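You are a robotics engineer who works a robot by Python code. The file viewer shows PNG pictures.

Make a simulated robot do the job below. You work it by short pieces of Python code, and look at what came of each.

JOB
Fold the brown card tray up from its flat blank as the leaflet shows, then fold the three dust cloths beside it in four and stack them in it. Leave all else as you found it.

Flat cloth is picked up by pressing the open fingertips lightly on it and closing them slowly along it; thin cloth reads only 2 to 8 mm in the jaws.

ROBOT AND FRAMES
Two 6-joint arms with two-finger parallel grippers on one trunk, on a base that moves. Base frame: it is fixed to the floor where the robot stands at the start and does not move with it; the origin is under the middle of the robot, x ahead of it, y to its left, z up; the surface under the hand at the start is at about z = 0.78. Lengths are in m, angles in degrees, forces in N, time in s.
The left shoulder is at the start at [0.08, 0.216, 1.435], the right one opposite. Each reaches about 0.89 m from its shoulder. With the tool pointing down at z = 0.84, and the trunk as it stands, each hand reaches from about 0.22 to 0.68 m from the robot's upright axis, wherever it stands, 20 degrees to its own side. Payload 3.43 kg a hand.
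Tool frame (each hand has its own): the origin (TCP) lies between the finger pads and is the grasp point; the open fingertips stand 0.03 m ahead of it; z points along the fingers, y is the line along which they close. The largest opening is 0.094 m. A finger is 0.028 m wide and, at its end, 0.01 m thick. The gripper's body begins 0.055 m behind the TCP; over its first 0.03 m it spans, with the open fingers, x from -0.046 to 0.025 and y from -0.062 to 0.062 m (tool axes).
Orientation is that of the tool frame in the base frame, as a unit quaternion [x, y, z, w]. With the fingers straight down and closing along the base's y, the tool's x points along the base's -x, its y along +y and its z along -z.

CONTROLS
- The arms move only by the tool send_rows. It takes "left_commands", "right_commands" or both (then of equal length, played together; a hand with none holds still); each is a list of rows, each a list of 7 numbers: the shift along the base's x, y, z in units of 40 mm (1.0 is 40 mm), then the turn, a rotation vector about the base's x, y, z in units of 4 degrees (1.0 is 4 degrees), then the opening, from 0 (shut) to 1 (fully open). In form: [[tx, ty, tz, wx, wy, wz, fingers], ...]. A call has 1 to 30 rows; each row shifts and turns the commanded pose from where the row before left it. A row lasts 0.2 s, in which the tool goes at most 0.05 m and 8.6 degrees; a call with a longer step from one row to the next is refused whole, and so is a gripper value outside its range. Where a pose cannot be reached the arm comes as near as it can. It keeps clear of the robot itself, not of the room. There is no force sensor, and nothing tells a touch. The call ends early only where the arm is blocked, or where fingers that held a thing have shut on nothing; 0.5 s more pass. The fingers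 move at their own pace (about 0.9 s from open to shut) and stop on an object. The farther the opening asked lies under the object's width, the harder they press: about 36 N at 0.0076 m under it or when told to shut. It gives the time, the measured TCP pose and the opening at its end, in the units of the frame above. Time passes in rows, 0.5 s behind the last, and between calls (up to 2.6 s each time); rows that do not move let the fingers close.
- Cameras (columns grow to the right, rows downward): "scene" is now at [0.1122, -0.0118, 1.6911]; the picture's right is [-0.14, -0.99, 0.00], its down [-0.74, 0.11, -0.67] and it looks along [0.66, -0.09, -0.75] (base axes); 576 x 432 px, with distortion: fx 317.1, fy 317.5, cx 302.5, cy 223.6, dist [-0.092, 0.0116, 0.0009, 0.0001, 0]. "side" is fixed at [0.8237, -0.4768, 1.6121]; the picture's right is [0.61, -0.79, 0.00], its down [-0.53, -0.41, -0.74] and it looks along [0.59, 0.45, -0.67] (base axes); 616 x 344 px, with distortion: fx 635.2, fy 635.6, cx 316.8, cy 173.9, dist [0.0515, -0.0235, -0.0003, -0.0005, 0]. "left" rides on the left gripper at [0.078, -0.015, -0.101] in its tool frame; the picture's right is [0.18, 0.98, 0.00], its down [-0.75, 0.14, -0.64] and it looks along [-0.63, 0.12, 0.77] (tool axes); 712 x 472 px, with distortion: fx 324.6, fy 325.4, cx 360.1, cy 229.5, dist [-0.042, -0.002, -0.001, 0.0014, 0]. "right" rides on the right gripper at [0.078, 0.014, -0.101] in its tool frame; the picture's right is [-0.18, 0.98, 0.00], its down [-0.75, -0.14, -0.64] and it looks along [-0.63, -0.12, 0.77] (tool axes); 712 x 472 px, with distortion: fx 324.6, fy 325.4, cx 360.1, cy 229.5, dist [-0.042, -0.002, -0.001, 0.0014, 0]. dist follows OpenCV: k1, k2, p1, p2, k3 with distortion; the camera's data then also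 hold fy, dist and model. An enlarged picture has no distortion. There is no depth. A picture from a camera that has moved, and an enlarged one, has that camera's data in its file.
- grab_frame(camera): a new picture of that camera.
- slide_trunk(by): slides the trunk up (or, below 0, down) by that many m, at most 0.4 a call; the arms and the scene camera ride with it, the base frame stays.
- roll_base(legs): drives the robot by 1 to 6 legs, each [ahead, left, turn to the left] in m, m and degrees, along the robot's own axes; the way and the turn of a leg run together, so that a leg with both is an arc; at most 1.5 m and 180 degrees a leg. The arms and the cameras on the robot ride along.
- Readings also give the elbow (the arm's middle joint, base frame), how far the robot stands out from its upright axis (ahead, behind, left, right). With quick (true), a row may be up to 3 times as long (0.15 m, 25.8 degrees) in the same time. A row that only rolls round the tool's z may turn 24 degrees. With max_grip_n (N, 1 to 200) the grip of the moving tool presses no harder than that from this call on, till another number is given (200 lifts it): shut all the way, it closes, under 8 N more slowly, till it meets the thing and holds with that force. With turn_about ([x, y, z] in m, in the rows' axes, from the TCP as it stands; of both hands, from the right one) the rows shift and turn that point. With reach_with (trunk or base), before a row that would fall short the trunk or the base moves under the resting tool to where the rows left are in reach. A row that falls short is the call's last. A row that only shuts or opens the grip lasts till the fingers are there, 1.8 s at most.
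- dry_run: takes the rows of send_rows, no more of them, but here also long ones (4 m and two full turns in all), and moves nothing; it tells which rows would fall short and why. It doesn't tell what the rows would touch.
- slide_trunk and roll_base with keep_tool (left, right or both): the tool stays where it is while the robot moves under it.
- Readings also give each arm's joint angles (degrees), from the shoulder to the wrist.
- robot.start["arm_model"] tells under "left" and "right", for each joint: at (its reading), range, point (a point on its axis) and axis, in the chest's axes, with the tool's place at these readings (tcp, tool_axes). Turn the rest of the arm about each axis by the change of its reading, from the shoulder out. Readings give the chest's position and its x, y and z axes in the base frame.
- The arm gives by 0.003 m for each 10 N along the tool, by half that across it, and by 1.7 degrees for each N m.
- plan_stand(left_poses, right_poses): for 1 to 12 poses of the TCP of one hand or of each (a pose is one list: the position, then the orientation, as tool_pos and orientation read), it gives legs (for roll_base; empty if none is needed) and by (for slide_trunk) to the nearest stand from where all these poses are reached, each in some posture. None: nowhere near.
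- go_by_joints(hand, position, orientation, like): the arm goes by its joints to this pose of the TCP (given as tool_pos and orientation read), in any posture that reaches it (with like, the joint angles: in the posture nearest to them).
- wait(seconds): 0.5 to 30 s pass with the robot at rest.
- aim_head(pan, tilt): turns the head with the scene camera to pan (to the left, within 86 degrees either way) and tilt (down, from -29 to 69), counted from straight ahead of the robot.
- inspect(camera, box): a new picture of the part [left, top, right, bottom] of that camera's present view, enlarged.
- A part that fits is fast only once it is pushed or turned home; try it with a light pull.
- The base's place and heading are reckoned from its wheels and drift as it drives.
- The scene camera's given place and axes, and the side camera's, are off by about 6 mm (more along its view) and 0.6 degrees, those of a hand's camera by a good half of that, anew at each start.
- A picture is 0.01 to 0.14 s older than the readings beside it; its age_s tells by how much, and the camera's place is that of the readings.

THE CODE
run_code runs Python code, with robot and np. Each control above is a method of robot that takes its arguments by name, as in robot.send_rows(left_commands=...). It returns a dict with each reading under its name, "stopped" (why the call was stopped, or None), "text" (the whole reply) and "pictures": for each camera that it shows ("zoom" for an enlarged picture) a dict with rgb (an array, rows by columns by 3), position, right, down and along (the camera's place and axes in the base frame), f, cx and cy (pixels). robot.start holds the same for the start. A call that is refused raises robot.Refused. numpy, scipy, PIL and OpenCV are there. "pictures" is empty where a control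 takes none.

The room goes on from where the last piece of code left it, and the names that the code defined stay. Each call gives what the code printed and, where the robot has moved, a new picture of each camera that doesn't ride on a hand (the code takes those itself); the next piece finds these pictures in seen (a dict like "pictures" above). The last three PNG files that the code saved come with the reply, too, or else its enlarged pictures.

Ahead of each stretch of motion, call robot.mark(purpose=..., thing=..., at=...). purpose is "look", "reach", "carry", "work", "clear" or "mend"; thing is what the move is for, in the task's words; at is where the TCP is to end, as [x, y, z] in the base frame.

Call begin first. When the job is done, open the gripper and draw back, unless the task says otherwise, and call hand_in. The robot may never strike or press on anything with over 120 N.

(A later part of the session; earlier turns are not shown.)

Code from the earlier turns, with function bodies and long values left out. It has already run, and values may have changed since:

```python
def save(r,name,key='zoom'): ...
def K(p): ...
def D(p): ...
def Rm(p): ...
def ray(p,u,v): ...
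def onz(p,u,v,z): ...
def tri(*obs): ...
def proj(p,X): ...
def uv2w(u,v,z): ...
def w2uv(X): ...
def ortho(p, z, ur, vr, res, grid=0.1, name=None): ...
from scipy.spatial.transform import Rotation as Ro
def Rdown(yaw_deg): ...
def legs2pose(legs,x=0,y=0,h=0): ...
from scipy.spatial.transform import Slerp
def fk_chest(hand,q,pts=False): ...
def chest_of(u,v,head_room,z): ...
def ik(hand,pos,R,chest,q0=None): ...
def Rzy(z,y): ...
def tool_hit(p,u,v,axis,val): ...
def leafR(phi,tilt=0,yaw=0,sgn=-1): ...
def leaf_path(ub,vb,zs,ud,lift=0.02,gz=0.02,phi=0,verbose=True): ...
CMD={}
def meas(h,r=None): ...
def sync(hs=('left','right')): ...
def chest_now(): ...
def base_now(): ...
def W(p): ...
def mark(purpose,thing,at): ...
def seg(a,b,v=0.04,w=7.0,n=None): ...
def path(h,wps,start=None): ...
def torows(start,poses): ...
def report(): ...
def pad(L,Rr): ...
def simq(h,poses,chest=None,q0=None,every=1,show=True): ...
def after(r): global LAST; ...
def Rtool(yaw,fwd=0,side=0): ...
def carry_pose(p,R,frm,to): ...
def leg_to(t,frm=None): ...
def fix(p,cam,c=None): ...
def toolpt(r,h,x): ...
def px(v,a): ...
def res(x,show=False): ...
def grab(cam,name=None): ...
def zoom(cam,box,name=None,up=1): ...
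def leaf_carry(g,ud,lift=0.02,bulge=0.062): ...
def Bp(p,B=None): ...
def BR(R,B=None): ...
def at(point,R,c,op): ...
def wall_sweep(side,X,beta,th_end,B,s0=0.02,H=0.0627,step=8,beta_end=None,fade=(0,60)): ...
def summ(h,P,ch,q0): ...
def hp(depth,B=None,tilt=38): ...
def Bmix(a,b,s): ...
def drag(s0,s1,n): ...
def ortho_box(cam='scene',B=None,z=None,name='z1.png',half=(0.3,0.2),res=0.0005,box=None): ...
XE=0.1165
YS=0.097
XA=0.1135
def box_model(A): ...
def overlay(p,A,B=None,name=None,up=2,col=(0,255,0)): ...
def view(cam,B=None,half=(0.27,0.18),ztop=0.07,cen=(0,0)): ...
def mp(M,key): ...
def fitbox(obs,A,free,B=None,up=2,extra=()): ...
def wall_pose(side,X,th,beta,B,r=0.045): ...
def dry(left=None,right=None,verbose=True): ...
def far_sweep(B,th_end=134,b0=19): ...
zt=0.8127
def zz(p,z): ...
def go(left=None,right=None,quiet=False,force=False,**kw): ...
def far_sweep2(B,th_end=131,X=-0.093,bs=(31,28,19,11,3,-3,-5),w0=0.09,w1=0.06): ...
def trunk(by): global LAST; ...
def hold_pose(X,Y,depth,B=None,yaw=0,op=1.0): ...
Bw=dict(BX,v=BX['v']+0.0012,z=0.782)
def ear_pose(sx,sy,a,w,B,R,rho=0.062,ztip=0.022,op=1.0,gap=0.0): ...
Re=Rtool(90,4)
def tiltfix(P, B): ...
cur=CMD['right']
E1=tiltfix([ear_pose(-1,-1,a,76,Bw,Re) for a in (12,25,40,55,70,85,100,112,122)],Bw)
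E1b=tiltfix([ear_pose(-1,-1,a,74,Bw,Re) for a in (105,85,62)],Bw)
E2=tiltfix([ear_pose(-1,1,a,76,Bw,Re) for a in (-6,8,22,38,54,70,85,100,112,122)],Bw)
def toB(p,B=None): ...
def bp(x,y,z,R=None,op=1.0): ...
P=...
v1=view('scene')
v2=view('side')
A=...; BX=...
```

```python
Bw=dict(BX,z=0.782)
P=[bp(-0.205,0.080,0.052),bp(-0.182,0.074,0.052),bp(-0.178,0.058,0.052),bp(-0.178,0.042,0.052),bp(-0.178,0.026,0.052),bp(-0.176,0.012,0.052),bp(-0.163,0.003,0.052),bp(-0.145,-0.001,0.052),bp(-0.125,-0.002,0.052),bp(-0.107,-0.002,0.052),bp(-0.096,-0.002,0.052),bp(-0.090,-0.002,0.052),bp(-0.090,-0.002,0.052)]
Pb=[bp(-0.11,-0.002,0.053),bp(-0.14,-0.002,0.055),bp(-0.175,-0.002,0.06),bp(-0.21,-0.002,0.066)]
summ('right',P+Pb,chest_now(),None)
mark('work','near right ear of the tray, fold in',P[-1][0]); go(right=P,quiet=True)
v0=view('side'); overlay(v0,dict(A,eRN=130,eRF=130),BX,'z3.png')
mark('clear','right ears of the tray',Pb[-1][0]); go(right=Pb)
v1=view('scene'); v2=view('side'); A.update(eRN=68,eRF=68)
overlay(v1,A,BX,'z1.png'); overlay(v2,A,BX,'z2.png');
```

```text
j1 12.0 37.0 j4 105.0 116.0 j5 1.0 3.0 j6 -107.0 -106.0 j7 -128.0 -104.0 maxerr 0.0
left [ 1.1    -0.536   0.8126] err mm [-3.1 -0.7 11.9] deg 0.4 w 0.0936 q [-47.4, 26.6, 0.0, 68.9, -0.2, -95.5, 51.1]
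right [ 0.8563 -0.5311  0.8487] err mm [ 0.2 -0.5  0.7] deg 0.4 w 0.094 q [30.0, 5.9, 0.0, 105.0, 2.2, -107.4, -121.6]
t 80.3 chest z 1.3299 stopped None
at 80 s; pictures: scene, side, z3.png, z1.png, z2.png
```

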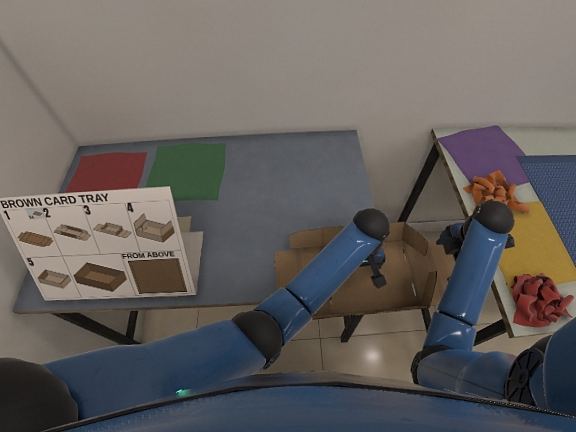

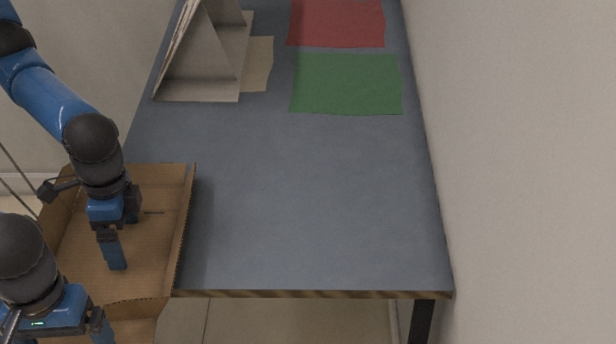

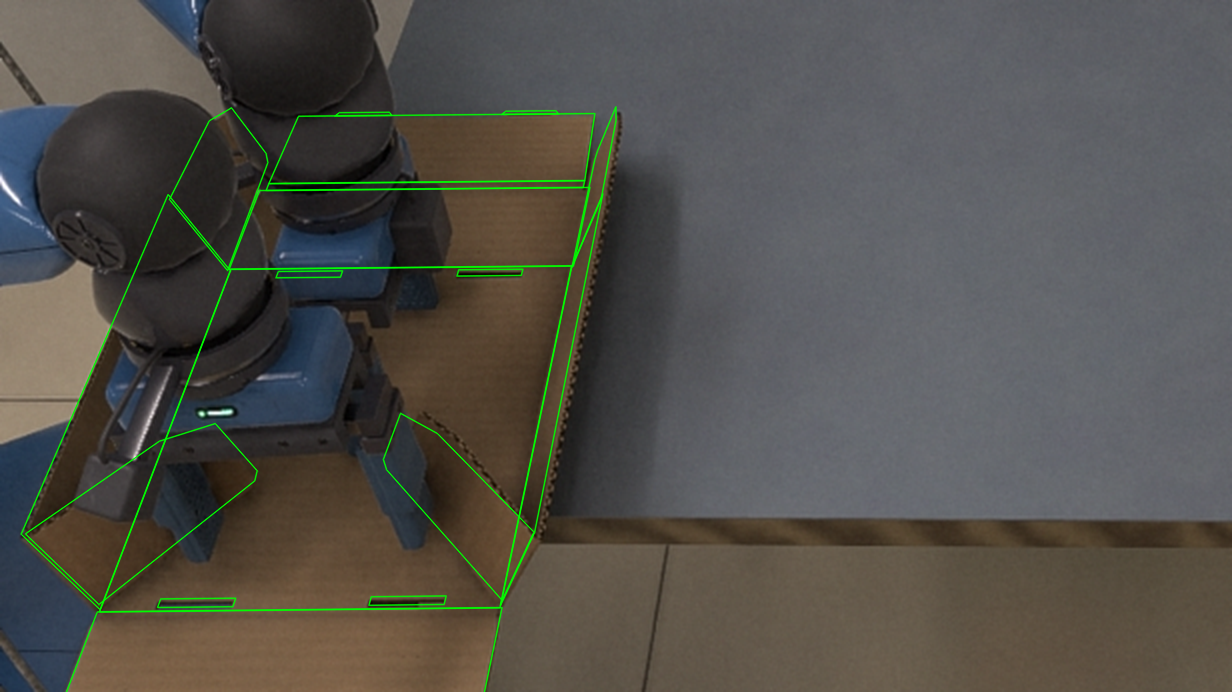

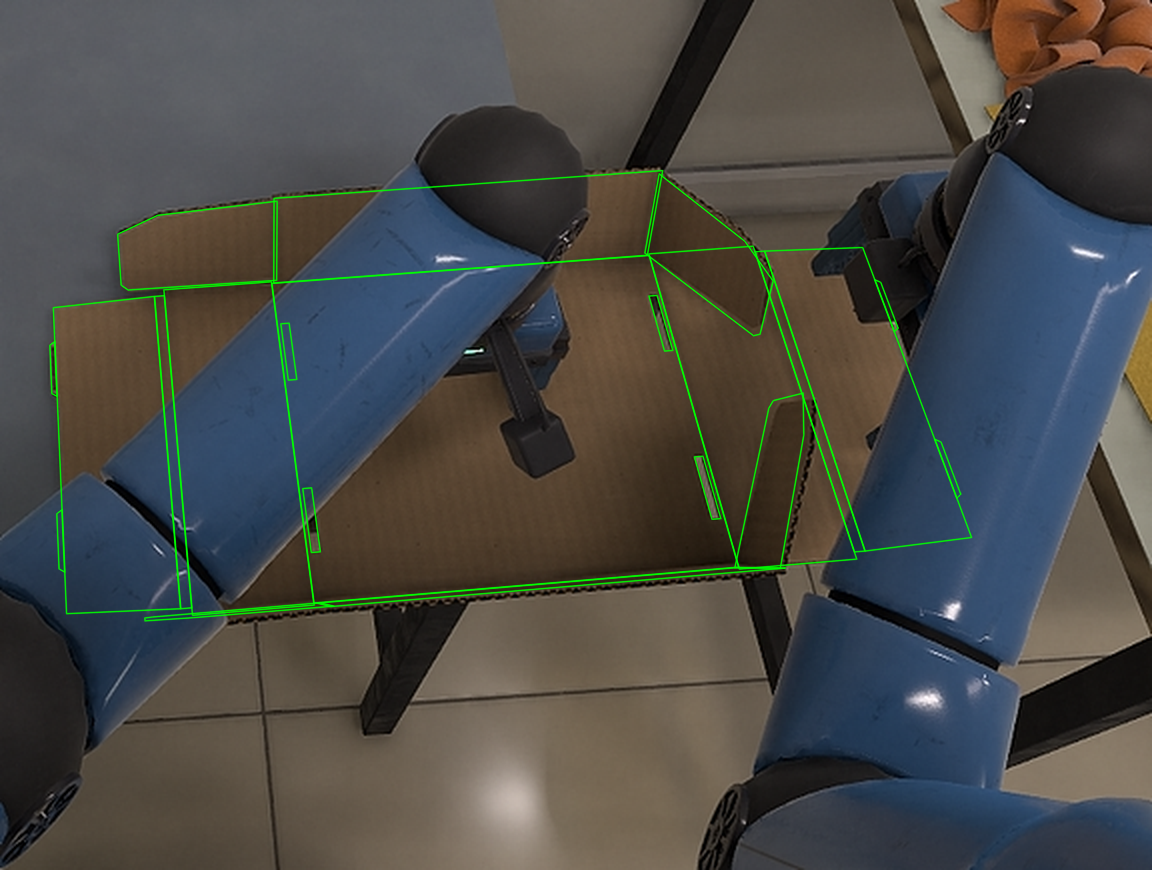

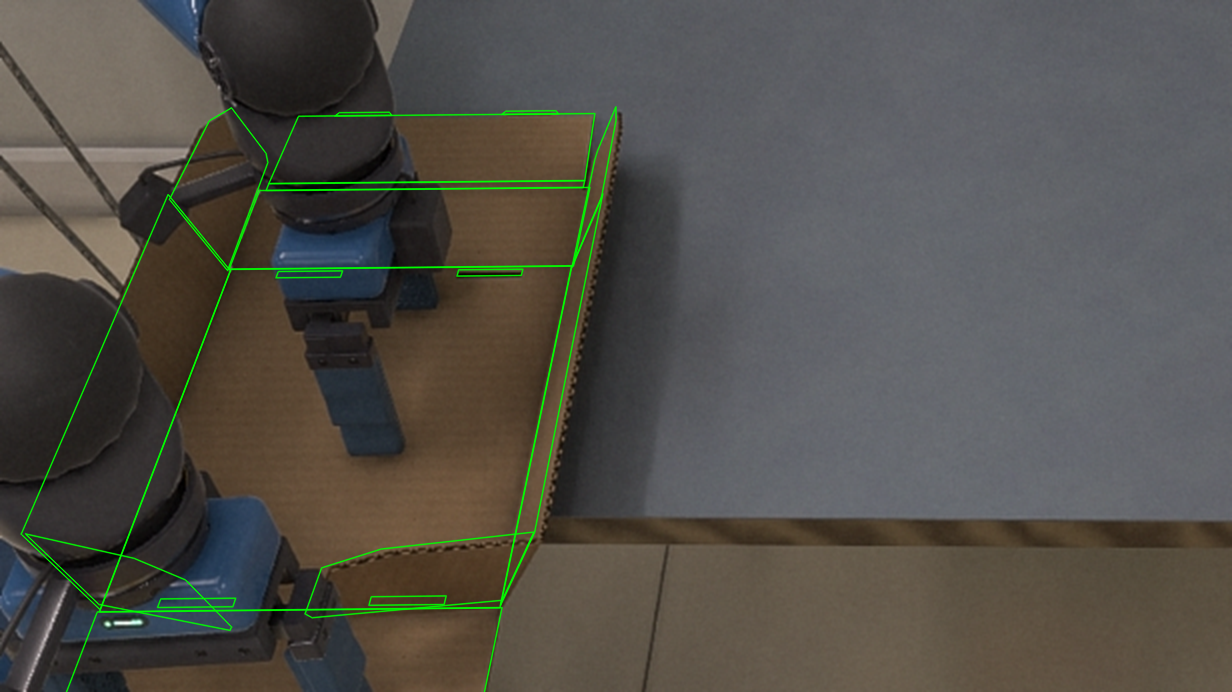

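```python
def endp(x,z,beta,w,corner,B):
    """right end; x outward of the bottom crease; corner 'Ao' = inner finger's outer tip edge, 'Ap' its pad edge, 'B' = outer finger's pad edge"""
    cy={'Ao':w/2+0.010,'Ap':w/2,'B':-w/2,'M':0}[corner]
    return at(Bp([-XE-x,0,z],B),BR(Rtool(0,0,beta),B),[0,cy,0.03],w/0.094)
def end_P1(B):
    pre=[endp(x,z,55,0,'Ao',B) for x,z in ((0.160,0.002),(0.143,-0.010),(0.123,-0.024),(0.105,-0.036),(0.093,-0.044))]
    up=[endp(x,z,55,0,'Ao',B) for x,z in ((0.091,-0.026),(0.088,-0.006),(0.086,0.012))]
    for r,th,b in ((0.083,20,55),(0.077,30,55),(0.069,40,55),(0.061,50,55),(0.056,60,56),(0.053,70,57),(0.053,79,58),(0.053,87,60)):
        t=np.radians(th); up.append(endp(r*np.cos(t)+0.0011*np.sin(t),r*np.sin(t)-0.002,b,0,'Ao',B))
    return pre,up
def inner_pt(phi,ri):
    a=np.radians(90+phi/2); b=np.radians(90+phi)
    h=np.array([0,0.0644])+0.006*np.array([np.cos(a),np.sin(a)]); d=np.array([np.cos(b),np.sin(b)])
    return h+ri*d+0.0011*np.array([d[1],-d[0]])
def end_P3(phi,zB,B,ri=0.04,xB=0.002):
    Apt=inner_pt(phi,ri); dv=Apt-np.array([xB,zB]); beta=np.degrees(np.arctan2(dv[1],-dv[0])); L=np.linalg.norm(dv)
    w=L-0.010 if 90-phi>beta else L
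    return endp(xB,zB,beta,w,'B',B),beta,w
BE=dict(u=1.19,v=-0.59,yaw=-8.0,z=0.782)
pre,up=end_P1(BE)
sched=[(30,0.047,0.038),(42,0.047,0.04),(54,0.047,0.04),(66,0.047,0.04),(78,0.047,0.04),(90,0.046,0.04),(102,0.043,0.04),(114,0.039,0.04),(126,0.035,0.04),(138,0.031,0.04),(150,0.028,0.04),(162,0.026,0.04),(172,0.025,0.04)]
P3=[end_P3(p,z,BE,r) for p,z,r in sched]
print([(s_[0],round(b,1),round(w,4)) for s_,(_,b,w) in zip(sched,P3)])
simq('right',pre+up+[p[0] for p in P3],q0=[30,20,0,60,50,-100,-40],every=2);
```

```text
[(30, np.float64(69.1), np.float64(0.0606)), (42, np.float64(60.6), np.float64(0.0614)), (54, np.float64(52.3), np.float64(0.0596)), (66, np.float64(43.8), np.float64(0.0573)), (78, np.float64(35.2), np.float64(0.0546)), (90, np.float64(27.2), np.float64(0.052)), (102, np.float64(21.3), np.float64(0.0494)), (114, np.float64(16.9), np.float64(0.046)), (126, np.float64(13.3), np.float64(0.0415)), (138, np.float64(10.6), np.float64(0.0358)), (150, np.float64(7.7), np.float64(0.029)), (162, np.float64(4.4), np.float64(0.0214)), (172, np.float64(1.4), np.float64(0.0146))]
0 [ 0.8862 -0.5473  0.793 ] [  44.   22.   57.   45. -112.  -32.] err 0.0 0.0 elbow [ 0.93 -0.31  1.01]
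2 [ 0.9228 -0.5524  0.767 ] [  40.   19.   56.   46. -106.  -32.] err 0.0 0.0 elbow [ 0.95 -0.3   1.  ]
4 [ 0.9525 -0.5566  0.747 ] [  37.   18.   54.   47. -102.  -32.] err 0.0 0.0 elbow [ 0.96 -0.3   1.  ]
6 [ 0.9575 -0.5573  0.785 ] [  36.   15.   66.   49. -107.  -25.] err 0.0 0.0 elbow [ 0.98 -0.29  0.99]
8 [ 0.967  -0.5587  0.8174] [  35.   13.   75.   51. -111.  -19.] err 0.0 0.0 elbow [ 0.99 -0.28  0.99]
10 [ 0.9916 -0.5621  0.8334] [  32.   10.   81.   53. -111.  -14.] err 0.0 0.0 elbow [ 1.   -0.27  0.98]
12 [ 1.0158 -0.5655  0.837 ] [  29.    9.   83.   54. -109.  -11.] err 0.0 0.0 elbow [ 1.01 -0.27  0.98]
14 [ 1.0331 -0.568   0.8394] [  27.    8.   83.   57. -108.  -10.] err 0.0 0.0 elbow [ 1.01 -0.26  0.98]
16 [ 1.0556 -0.5711  0.868 ] [  27.    8.   82.   68. -108.   -7.] err 0.0 0.0 elbow [ 1.01 -0.26  0.98]
18 [ 1.0672 -0.5727  0.8709] [  21.    6.   95.   54. -107.    0.] err 0.0 0.0 elbow [ 1.02 -0.25  0.97]
20 [ 1.0777 -0.5742  0.8693] [  13.    5.  103.   37. -108.    6.] err 0.0 0.0 elbow [ 1.04 -0.25  0.97]
22 [ 1.0846 -0.5752  0.8619] [   6.    6.  105.   23. -109.   10.] err 0.0 0.0 elbow [ 1.04 -0.26  0.97]
24 [ 1.0858 -0.5754  0.851 ] [   1.    6.  105.   14. -109.   11.] err 0.0 0.0 elbow [ 1.05 -0.26  0.97]
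26 [ 1.0829 -0.575   0.8417] [  -1.    6.  104.    8. -108.   11.] err 0.0 0.0 elbow [ 1.05 -0.26  0.97]
28 [ 1.0792 -0.5744  0.8372] [  -4.    6.  103.    2. -109.   12.] err 0.0 0.0 elbow [ 1.06 -0.26  0.97]
at 80 s; pictures: none, as the robot has not moved
```

```python
def rel_hold(B0,B1,p0,R0):
    Rz=Ro.from_euler('z',B1['yaw']-B0['yaw'],degrees=True)
    return Rz.apply(p0-[B0['u'],B0['v'],0])+[B1['u'],B1['v'],0], Rz*R0
c=CMD['left']; m=meas('left'); B0=dict(BX); p0=np.array([m[0][0]+0.001,m[0][1],zt-0.007])
PL=[(p0,c[1],1.0)]
for s_ in (0.06,0.18,0.34,0.52,0.70,0.85,0.95,1.0):
    p,R=rel_hold(B0,Bmix(B0,dict(BE,z=B0['z']),s_),p0,c[1]); PL.append((p,R,1.0))
PL.append((zz(PL[-1][0],zt-0.013),PL[-1][1],1.0))
Rmid=Slerp([0,1],Ro.concatenate([CMD['right'][1],pre[0][1]]))(0.62)
PR=path('right',[([0.852,-0.538,0.845],Rmid,0.2,0.03,7.6),(pre[0][0],pre[0][1],0.0,0.03,7.6)])
print(len(PL),len(PR))
mark('reach','right end flap of the tray',pre[-1][0]); go(PL,PR)
BX=dict(BE,z=0.7815); A.update(wN=70,wF=63,eRN=66,eRF=67)
v1=view('scene'); v2=view('side')
overlay(v1,A,BX,'z1.png'); overlay(v2,A,BX,'z2.png'); overlay(grab('right'),A,BX,'z3.png',1.5);
```

```text
10 16
dry: right hand would fall short: row 4, 5, 6, 7, 8, 9, 10 (row 4: joint 5 at its end (1 is at the shoulder); short by 0.001 m and 7.0 degrees; another posture of the arm reaches the last pose; with reach_with the robot looks for a place from which the rows are in reach)
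Traceback (most recent call last):
  File "code58", line 13, in <module>
    mark('reach','right end flap of the tray',pre[-1][0]); go(PL,PR)
                                                           ~~^^^^^^^
  File "code45", line 7, in go
    if not force and not dry(left,right,False): raise RuntimeError('dry run failed')
                                                ^^^^^^^^^^^^^^^^^^^^^^^^^^^^^^^^^^^^
RuntimeError: dry run failed
at 80 s; pictures: scene, side
```

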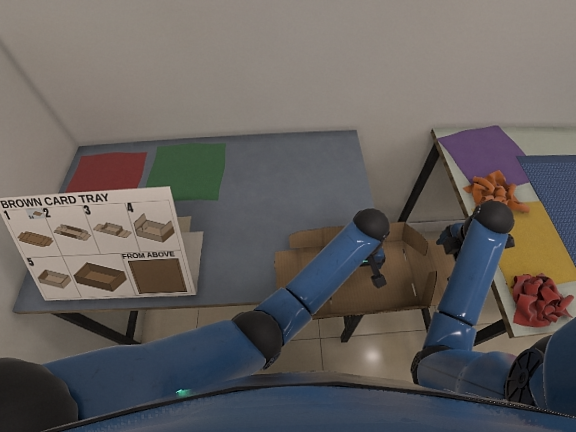

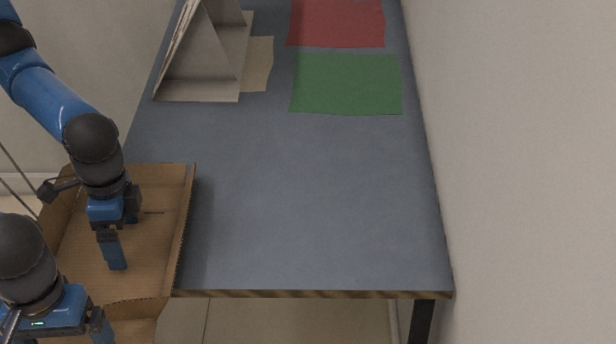

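```python
PR=path('right',[([0.868,-0.54,0.838],Rtool(12,7,8),0.2,0.03,8.3),([0.884,-0.545,0.803],BR(Rtool(0,2,34),BE),0.0,0.03,8.3),(pre[0][0],pre[0][1],0.0,0.03,8.3)])
print(len(PL),len(PR))
mark('reach','right end flap of the tray',pre[-1][0]); go(PL,PR)
BX=dict(BE,z=0.7815); A.update(wN=70,wF=63,eRN=66,eRF=67)
v1=view('scene'); v2=view('side')
overlay(v1,A,BX,'z1.png'); overlay(v2,A,BX,'z2.png'); overlay(grab('right'),A,BX,'z3.png',1.5);
```

```text
10 18
left [ 1.2181 -0.6071  0.8127] err mm [-4.4  0.6 13. ] deg 0.4 w 0.0932 q [-31.8, 22.4, 0.0, 75.5, 0.0, -97.7, 26.5]
right [ 0.8856 -0.5482  0.7934] err mm [-0.5 -0.9  0.4] deg 0.5 w 0.0 q [43.8, 21.8, 0.0, 57.2, 45.3, -111.4, -31.9]
t 84.9 chest z 1.3299 stopped None
at 85 s; pictures: scene, side, z1.png, z2.png, z3.png
```

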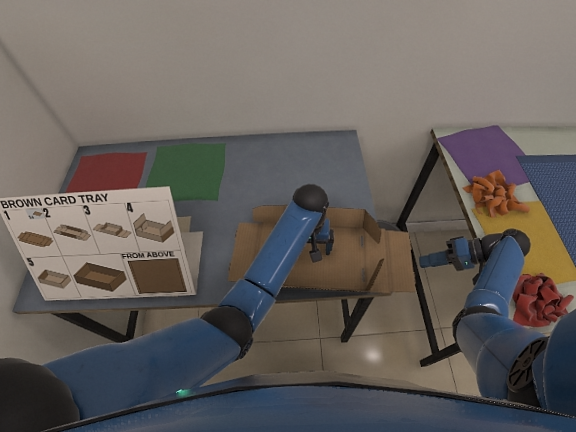

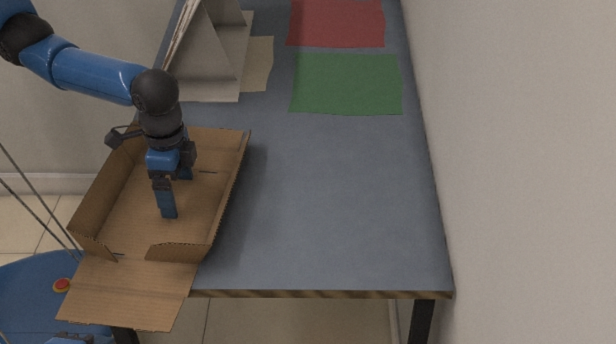

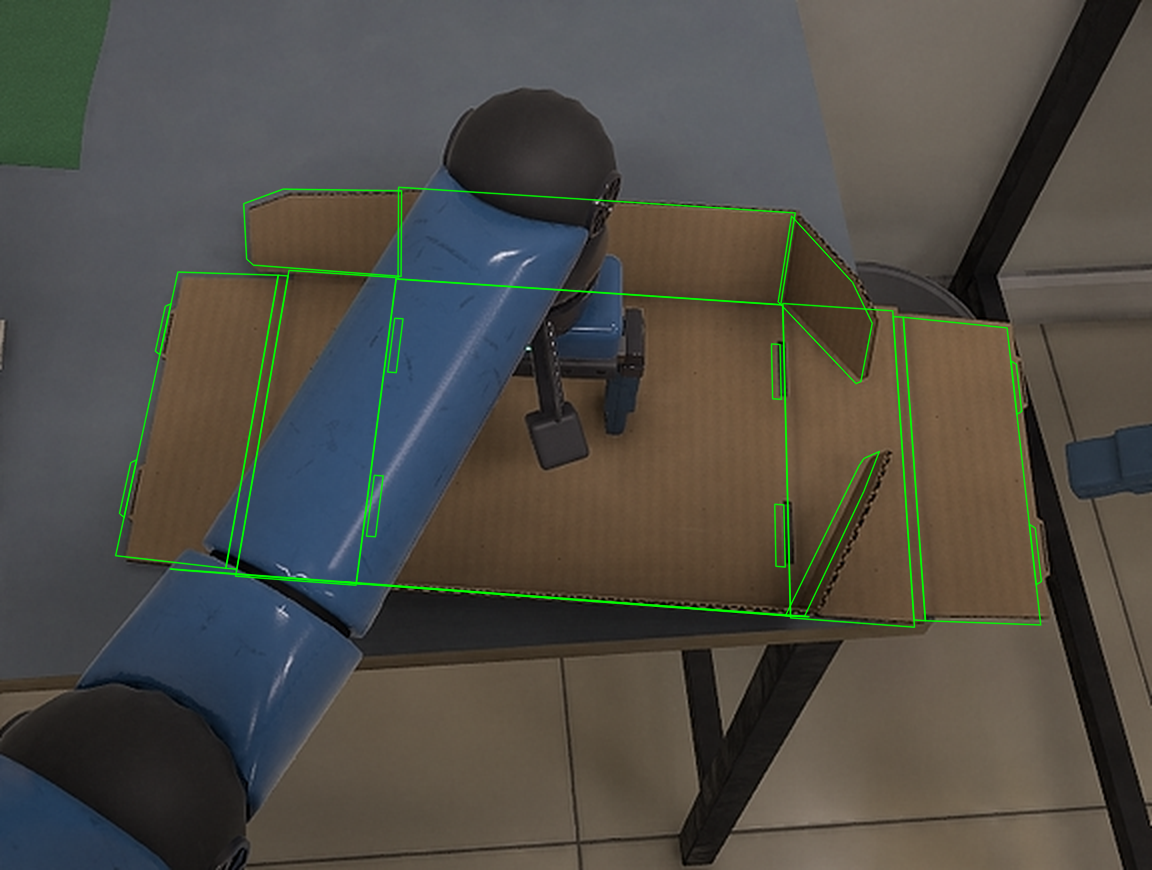

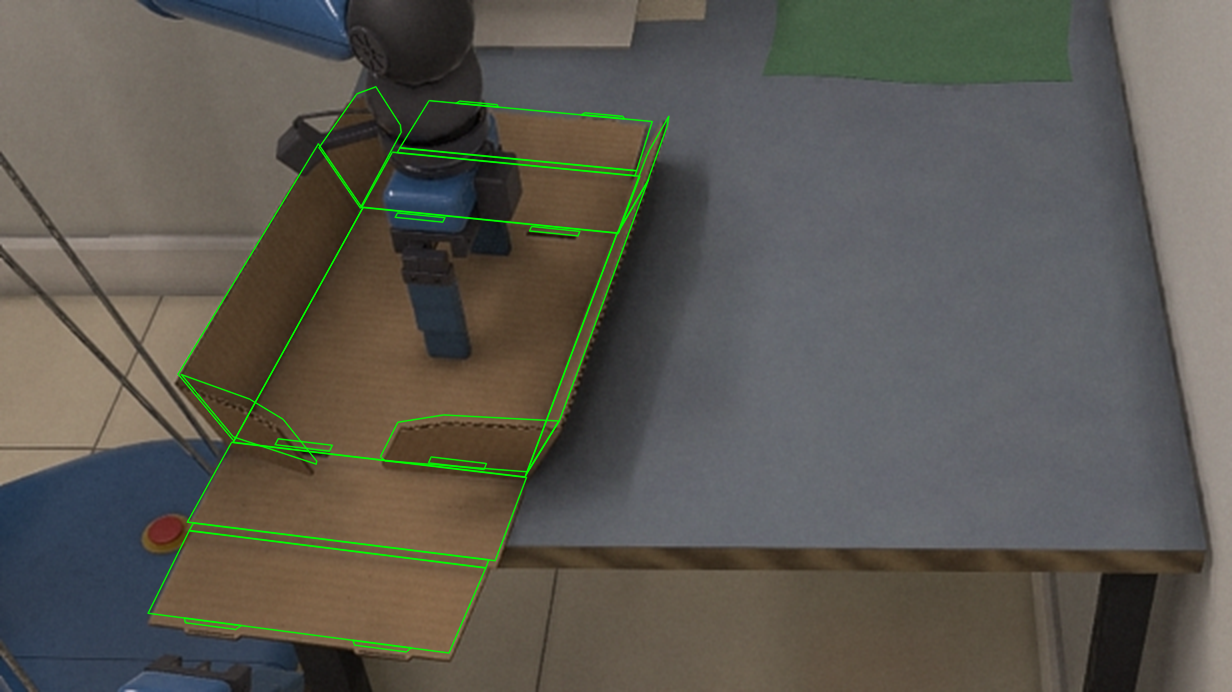

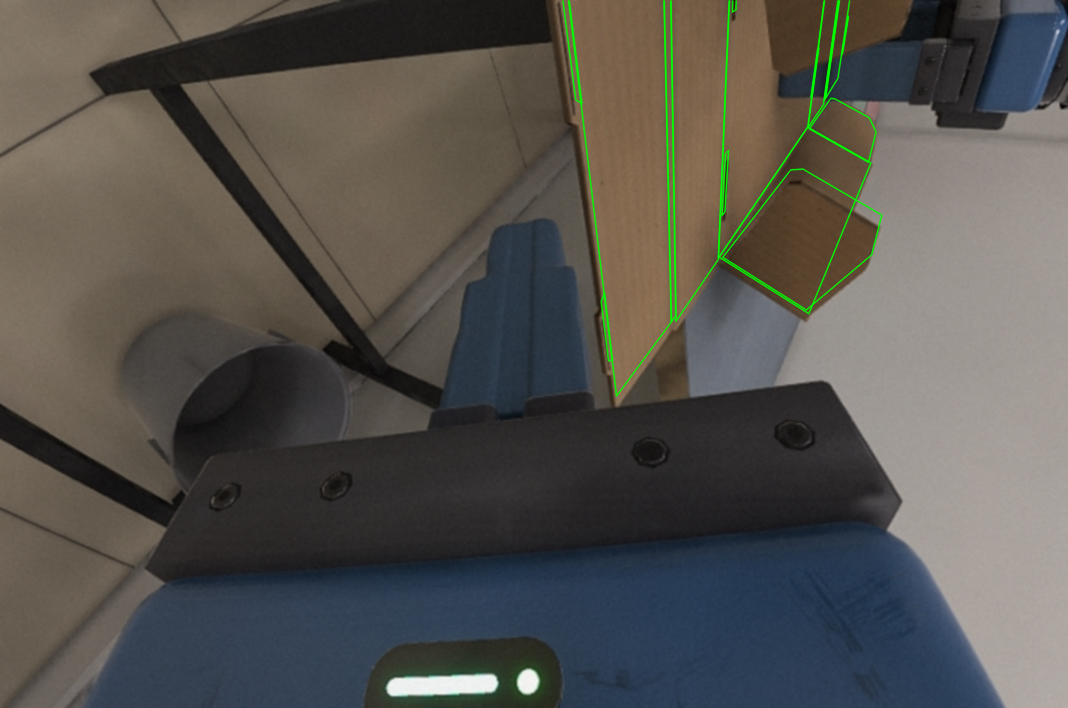

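```python
BX,A=fitbox([(v2,('slot1-1','a'),(526,234)),(v2,('slot1-1','b'),(576,238)),(v2,('iR',3),(451,658)),(v2,('iR',2),(149,620)),(v2,('iL',3),(647,123)),(v2,('eRF',3),(398,429)),(v2,('wF',2,3),(600,320)),(v2,('wN',2,3),(250,257)),
(v1,('iL',3),(184,276)),(v1,('iL',2),(126,560)),(v1,('iR',3),(1011,322)),(v1,('iR',2),(1048,617)),(v1,('slot-11','a'),(787,503)),(v1,('slot-11','b'),(789,564)),(v1,('eRN',3),(889,453)),(v1,('wN',2,3),(600,599))],A,['u','v','yaw','z','wN','wF','eRF','eRN'])
Bw=dict(BX,z=0.782); pre,up=end_P1(Bw)
mark('work','right end wall of the tray, fold up',up[-1][0]); go(right=pre[1:]+up)
A.update(oR=87,tR=5,iR=5,eRN=86,eRF=86)
v1=view('scene',ztop=0.12); v2=view('side',half=(0.16,0.14),ztop=0.13,cen=(-0.05,0))
overlay(v1,A,BX,'z1.png'); overlay(v2,A,BX,'z2.png'); overlay(grab('right'),A,BX,'z3.png',1.5);
```

```text
{'u': 1.1856, 'v': -0.5898, 'yaw': -7.3536, 'z': 0.7808, 'wN': 69.8845, 'wF': 62.5941, 'eRF': 66.4368, 'eRN': 65.0117} res mm [ 1.1 -1.2  0.  -0.8  0.7  0.5 -0.   1.2  0.7  0.8  1.  -0.1 -1.1 -0.1
 -1.  -0.1 -0.9  0.3  0.2  1.   0.8  1.6  0.1 -0.3  0.2  0.2  0.8 -1.5
 -0.6]
left [ 1.2183 -0.6072  0.8127] err mm [-4.3  0.5 13. ] deg 0.4 w 0.0932 q [-31.7, 22.4, 0.0, 75.6, 0.0, -97.7, 26.5]
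right [ 1.0344 -0.5705  0.8408] err mm [-1.1 -0.   1.5] deg 0.5 w 0.0 q [27.4, 8.7, 0.0, 81.7, 58.5, -107.8, -10.5]
t 88.2 chest z 1.3299 stopped None
at 88 s; pictures: scene, side, z1.png, z2.png, z3.png
```

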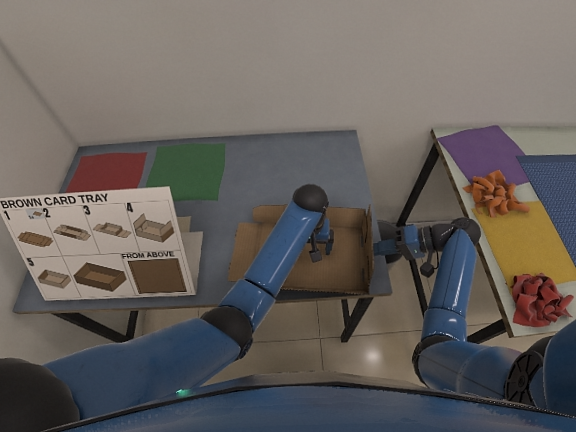

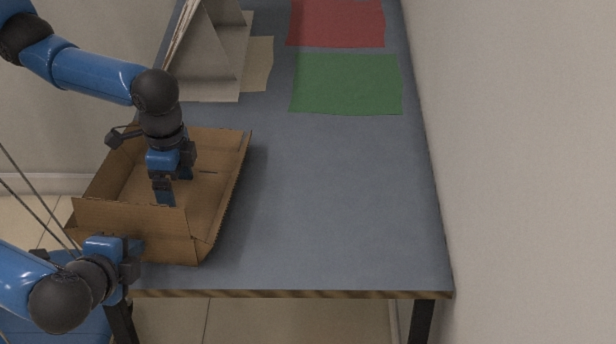

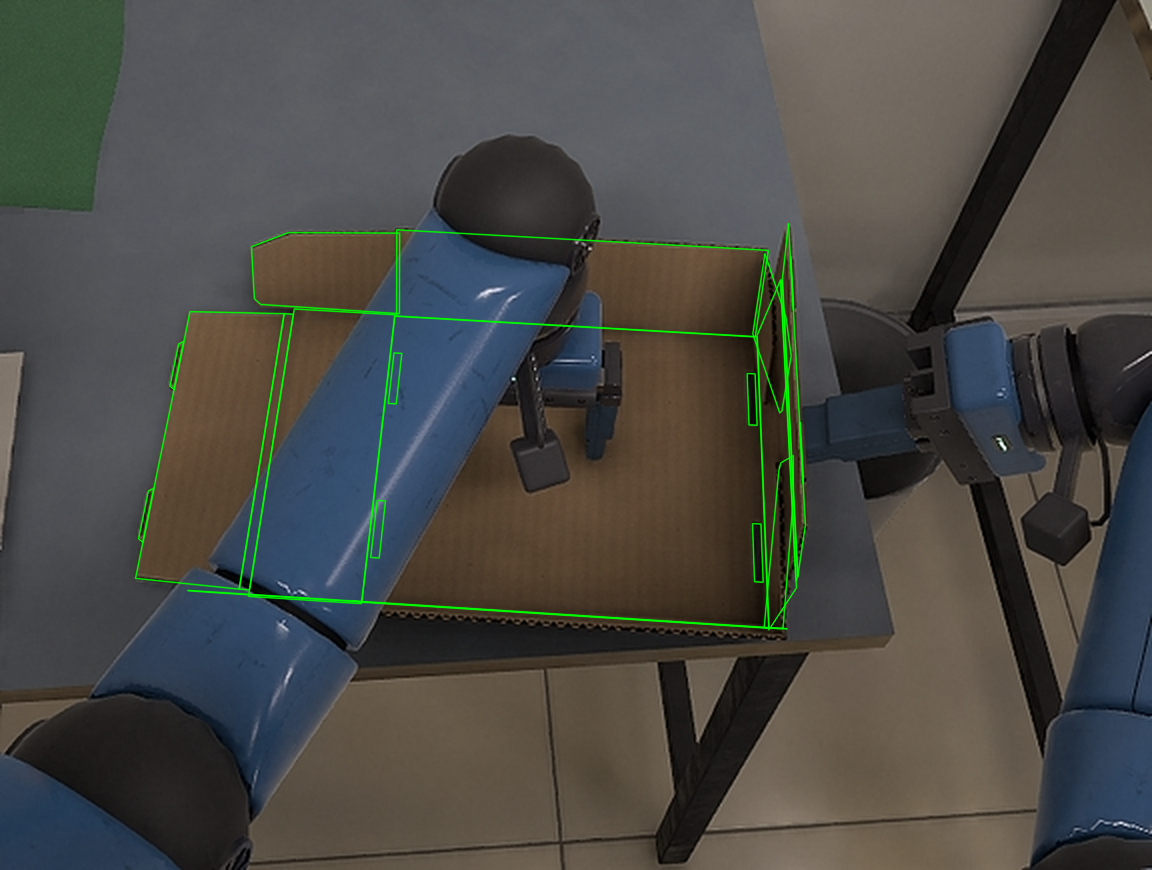

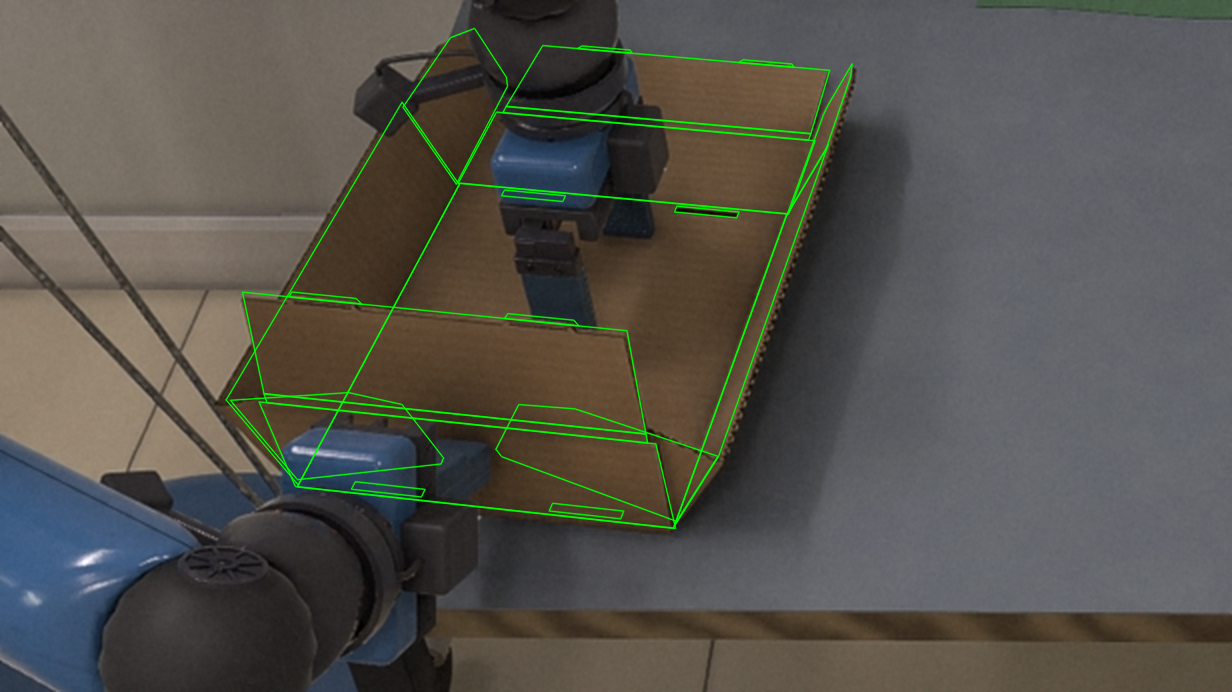

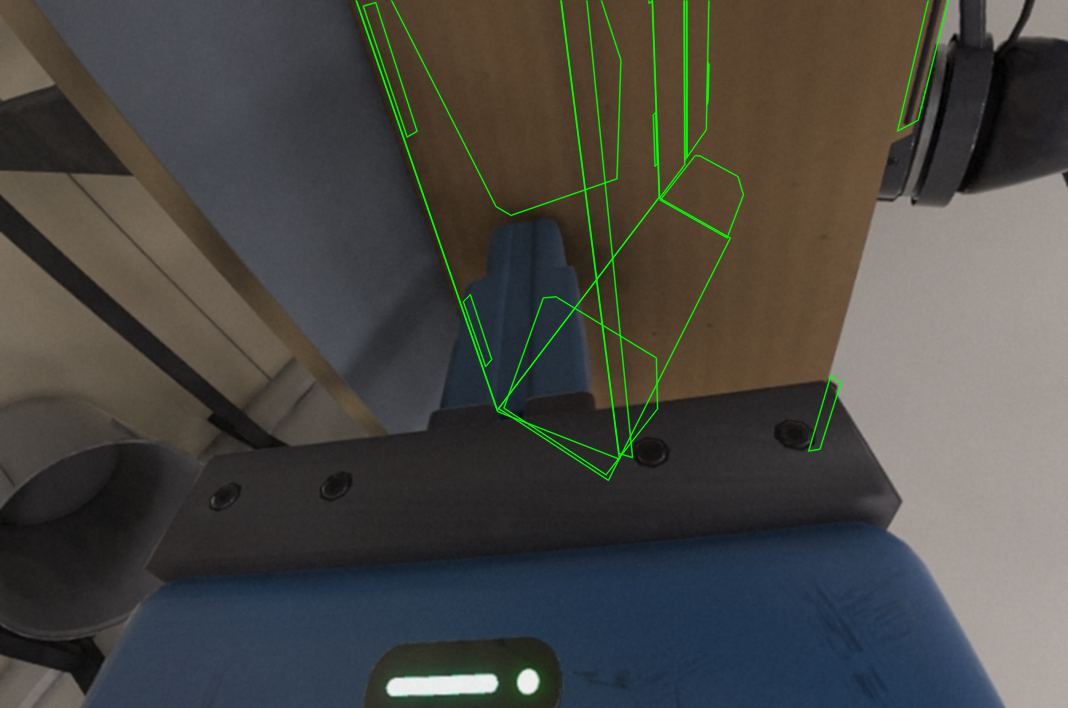

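```python
def end_P2(B): return [endp(x,z,b,w,'B',B) for x,z,b,w in ((0.008,0.045,62,0.013),(0.0065,0.047,64,0.024),(0.005,0.047,65,0.036),(0.003,0.047,65,0.048))]
def end_P3s(B,lo,hi): return [end_P3(p,z,B,r)[0] for p,z,r in sched if lo<=p<=hi]
def lerp(P,k=2):
    out=[]; cur=P[0]
    for p in P[1:]: out+=seg(cur,p,n=k); cur=p
    return out
P=end_P2(Bw); P+=lerp([P[-1]]+end_P3s(Bw,42,90))
mark('work','right inner wall of the tray, fold over the ears',P[-1][0]); go(right=P)
A.update(oR=89,tR=45,iR=45,eRN=95,eRF=95,wN=83,wF=83)
v1=view('scene',half=(0.12,0.14),ztop=0.1,cen=(-0.07,0)); v2=view('side',half=(0.16,0.14),ztop=0.1,cen=(-0.05,0))
overlay(v1,{},dict(BX,z=-5),'z1.png'); overlay(v2,A,BX,'z2.png'); grab('left','z3.png');
```

```text
left [ 1.2187 -0.6073  0.8127] err mm [-3.8  0.4 13. ] deg 0.5 w 0.0932 q [-31.7, 22.5, 0.0, 75.3, -0.1, -97.5, 26.5]
right [ 1.0787 -0.5757  0.8714] err mm [1.2 0.2 4.8] deg 0.9 w 0.0529 q [9.6, 5.9, 0.0, 104.8, 29.9, -109.4, 7.5]
t 91.5 chest z 1.3299 stopped None
at 92 s; pictures: scene, side, z1.png, z2.png, z3.png
```

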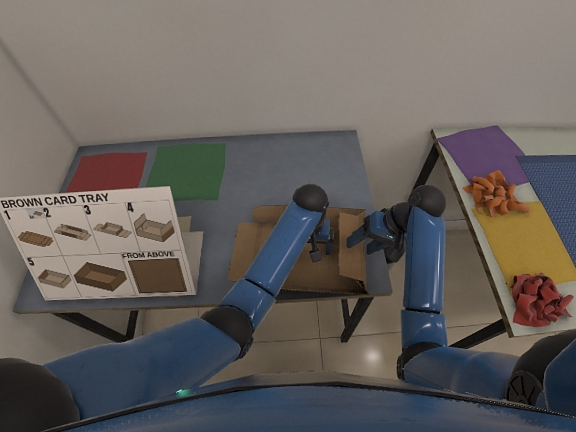

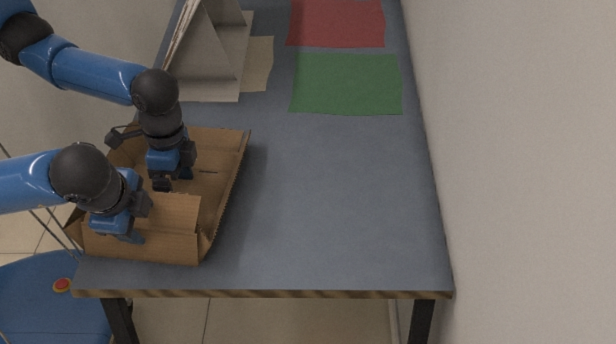

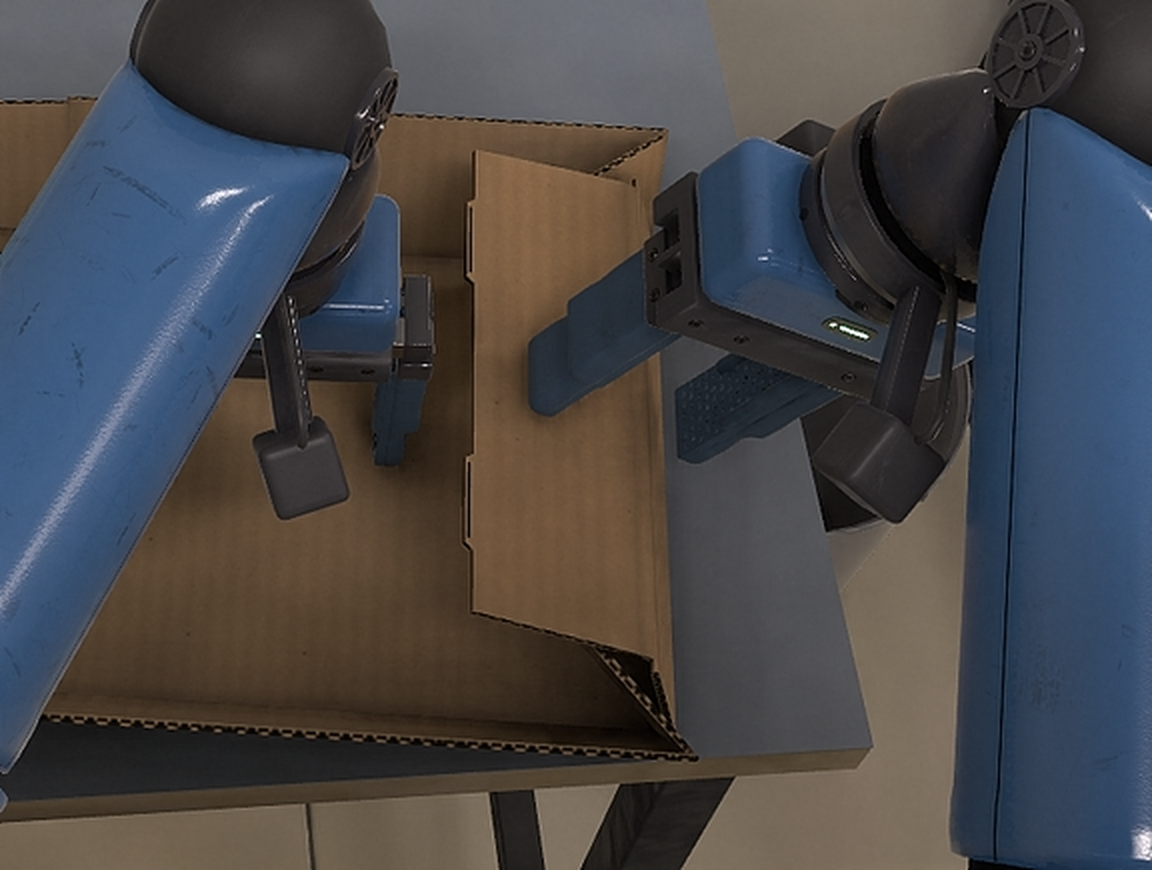

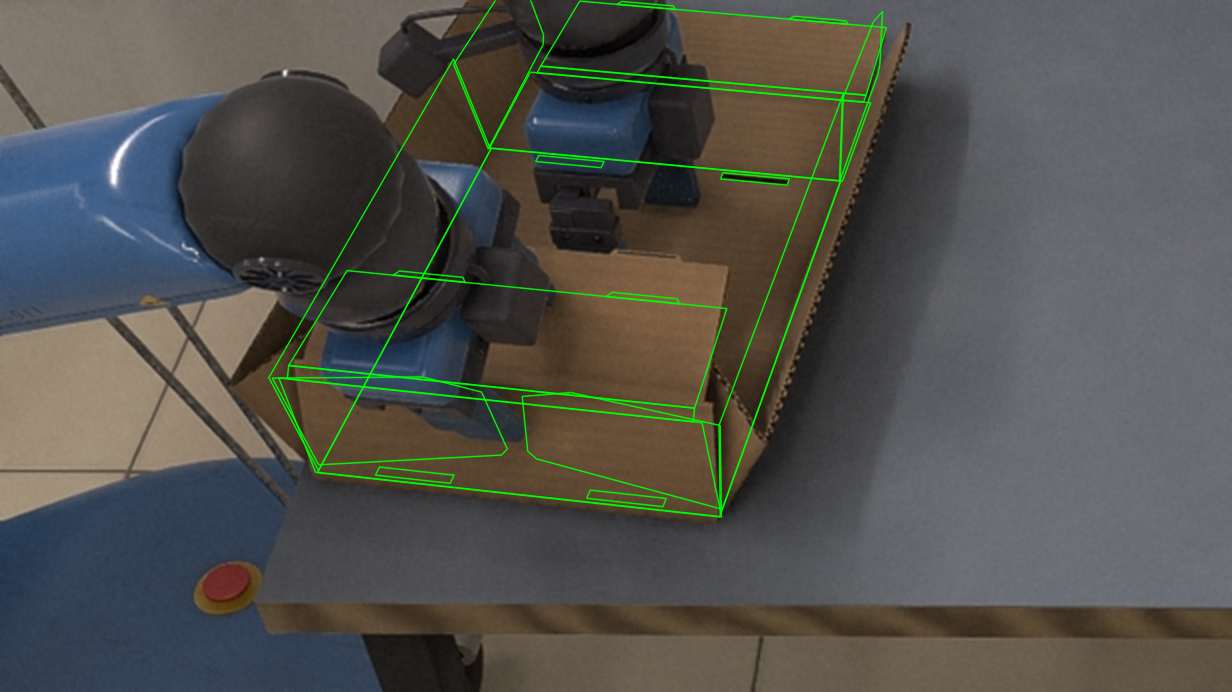

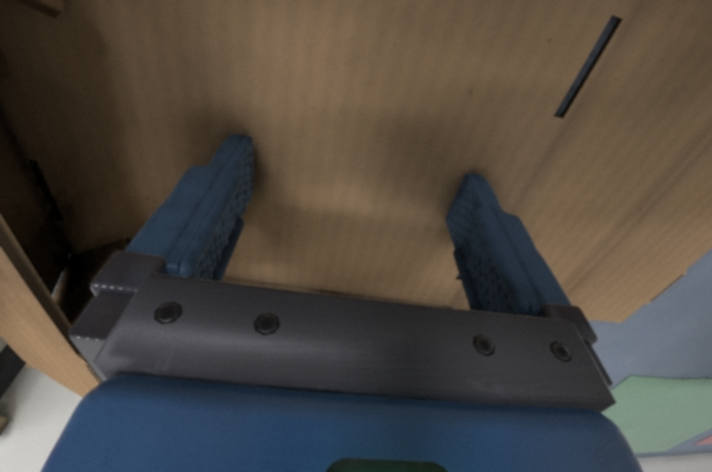

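```python
obs=[(v1,('iR',3),(476,151)),(v1,('iR',2),(471,611)),(v1,('iR',1),(645,657)),(v1,('wF',3),(667,130)),(v1,('wN',3),(696,758)),(v1,('wN',2,3),(100,720)),(v1,('wF',2,3),(420,117)),(v1,('eRF',4,5),(597,174)),(v1,('eRN',4,5),(597,650)),(v1,('oR',2),(655,660)),(v1,('oR',3),(636,182)),
(v2,('iR',3),(727,266)),(v2,('oR',3),(713,403)),(v2,('wF',3),(767,441)),(v2,('wN',3),(230,383)),(v2,('eRF',4,5),(715,368)),(v2,('eRN',4,5),(295,342)),(v2,('oR',0),(721,520))]
B_,A=fitbox(obs,dict(A,wN=68,wF=62,eRN=120,eRF=120,oR=97,tR=35,iR=35),['u','v','yaw','wN','wF','eRF','eRN','oR','tR','iR'])
overlay(v1,A,B_,'z1.png'); overlay(v2,A,B_,'z2.png'); overlay(grab('right'),A,B_,'z3.png',1.5);
```

```text
{'u': 1.1853, 'v': -0.5897, 'yaw': -7.4556, 'wN': 63.996, 'wF': 62.683, 'eRF': 131.8138, 'eRN': 134.3338, 'oR': 103.5541, 'tR': 33.3135, 'iR': 26.8201} res mm [-0.1 -1.   0.3  1.2 -0.1 -1.2  1.1 -0.5  1.   0.   0.5  1.  -0.2  0.4
  0.4  3.5  0.9 -2.5  1.6 -0.3 -0.6 -2.1 -0.5 -0.3 -0.3 -0.6  0.2 -1.2
 -0.3 -1.3]
at 92 s; pictures: z1.png, z2.png, z3.png
```

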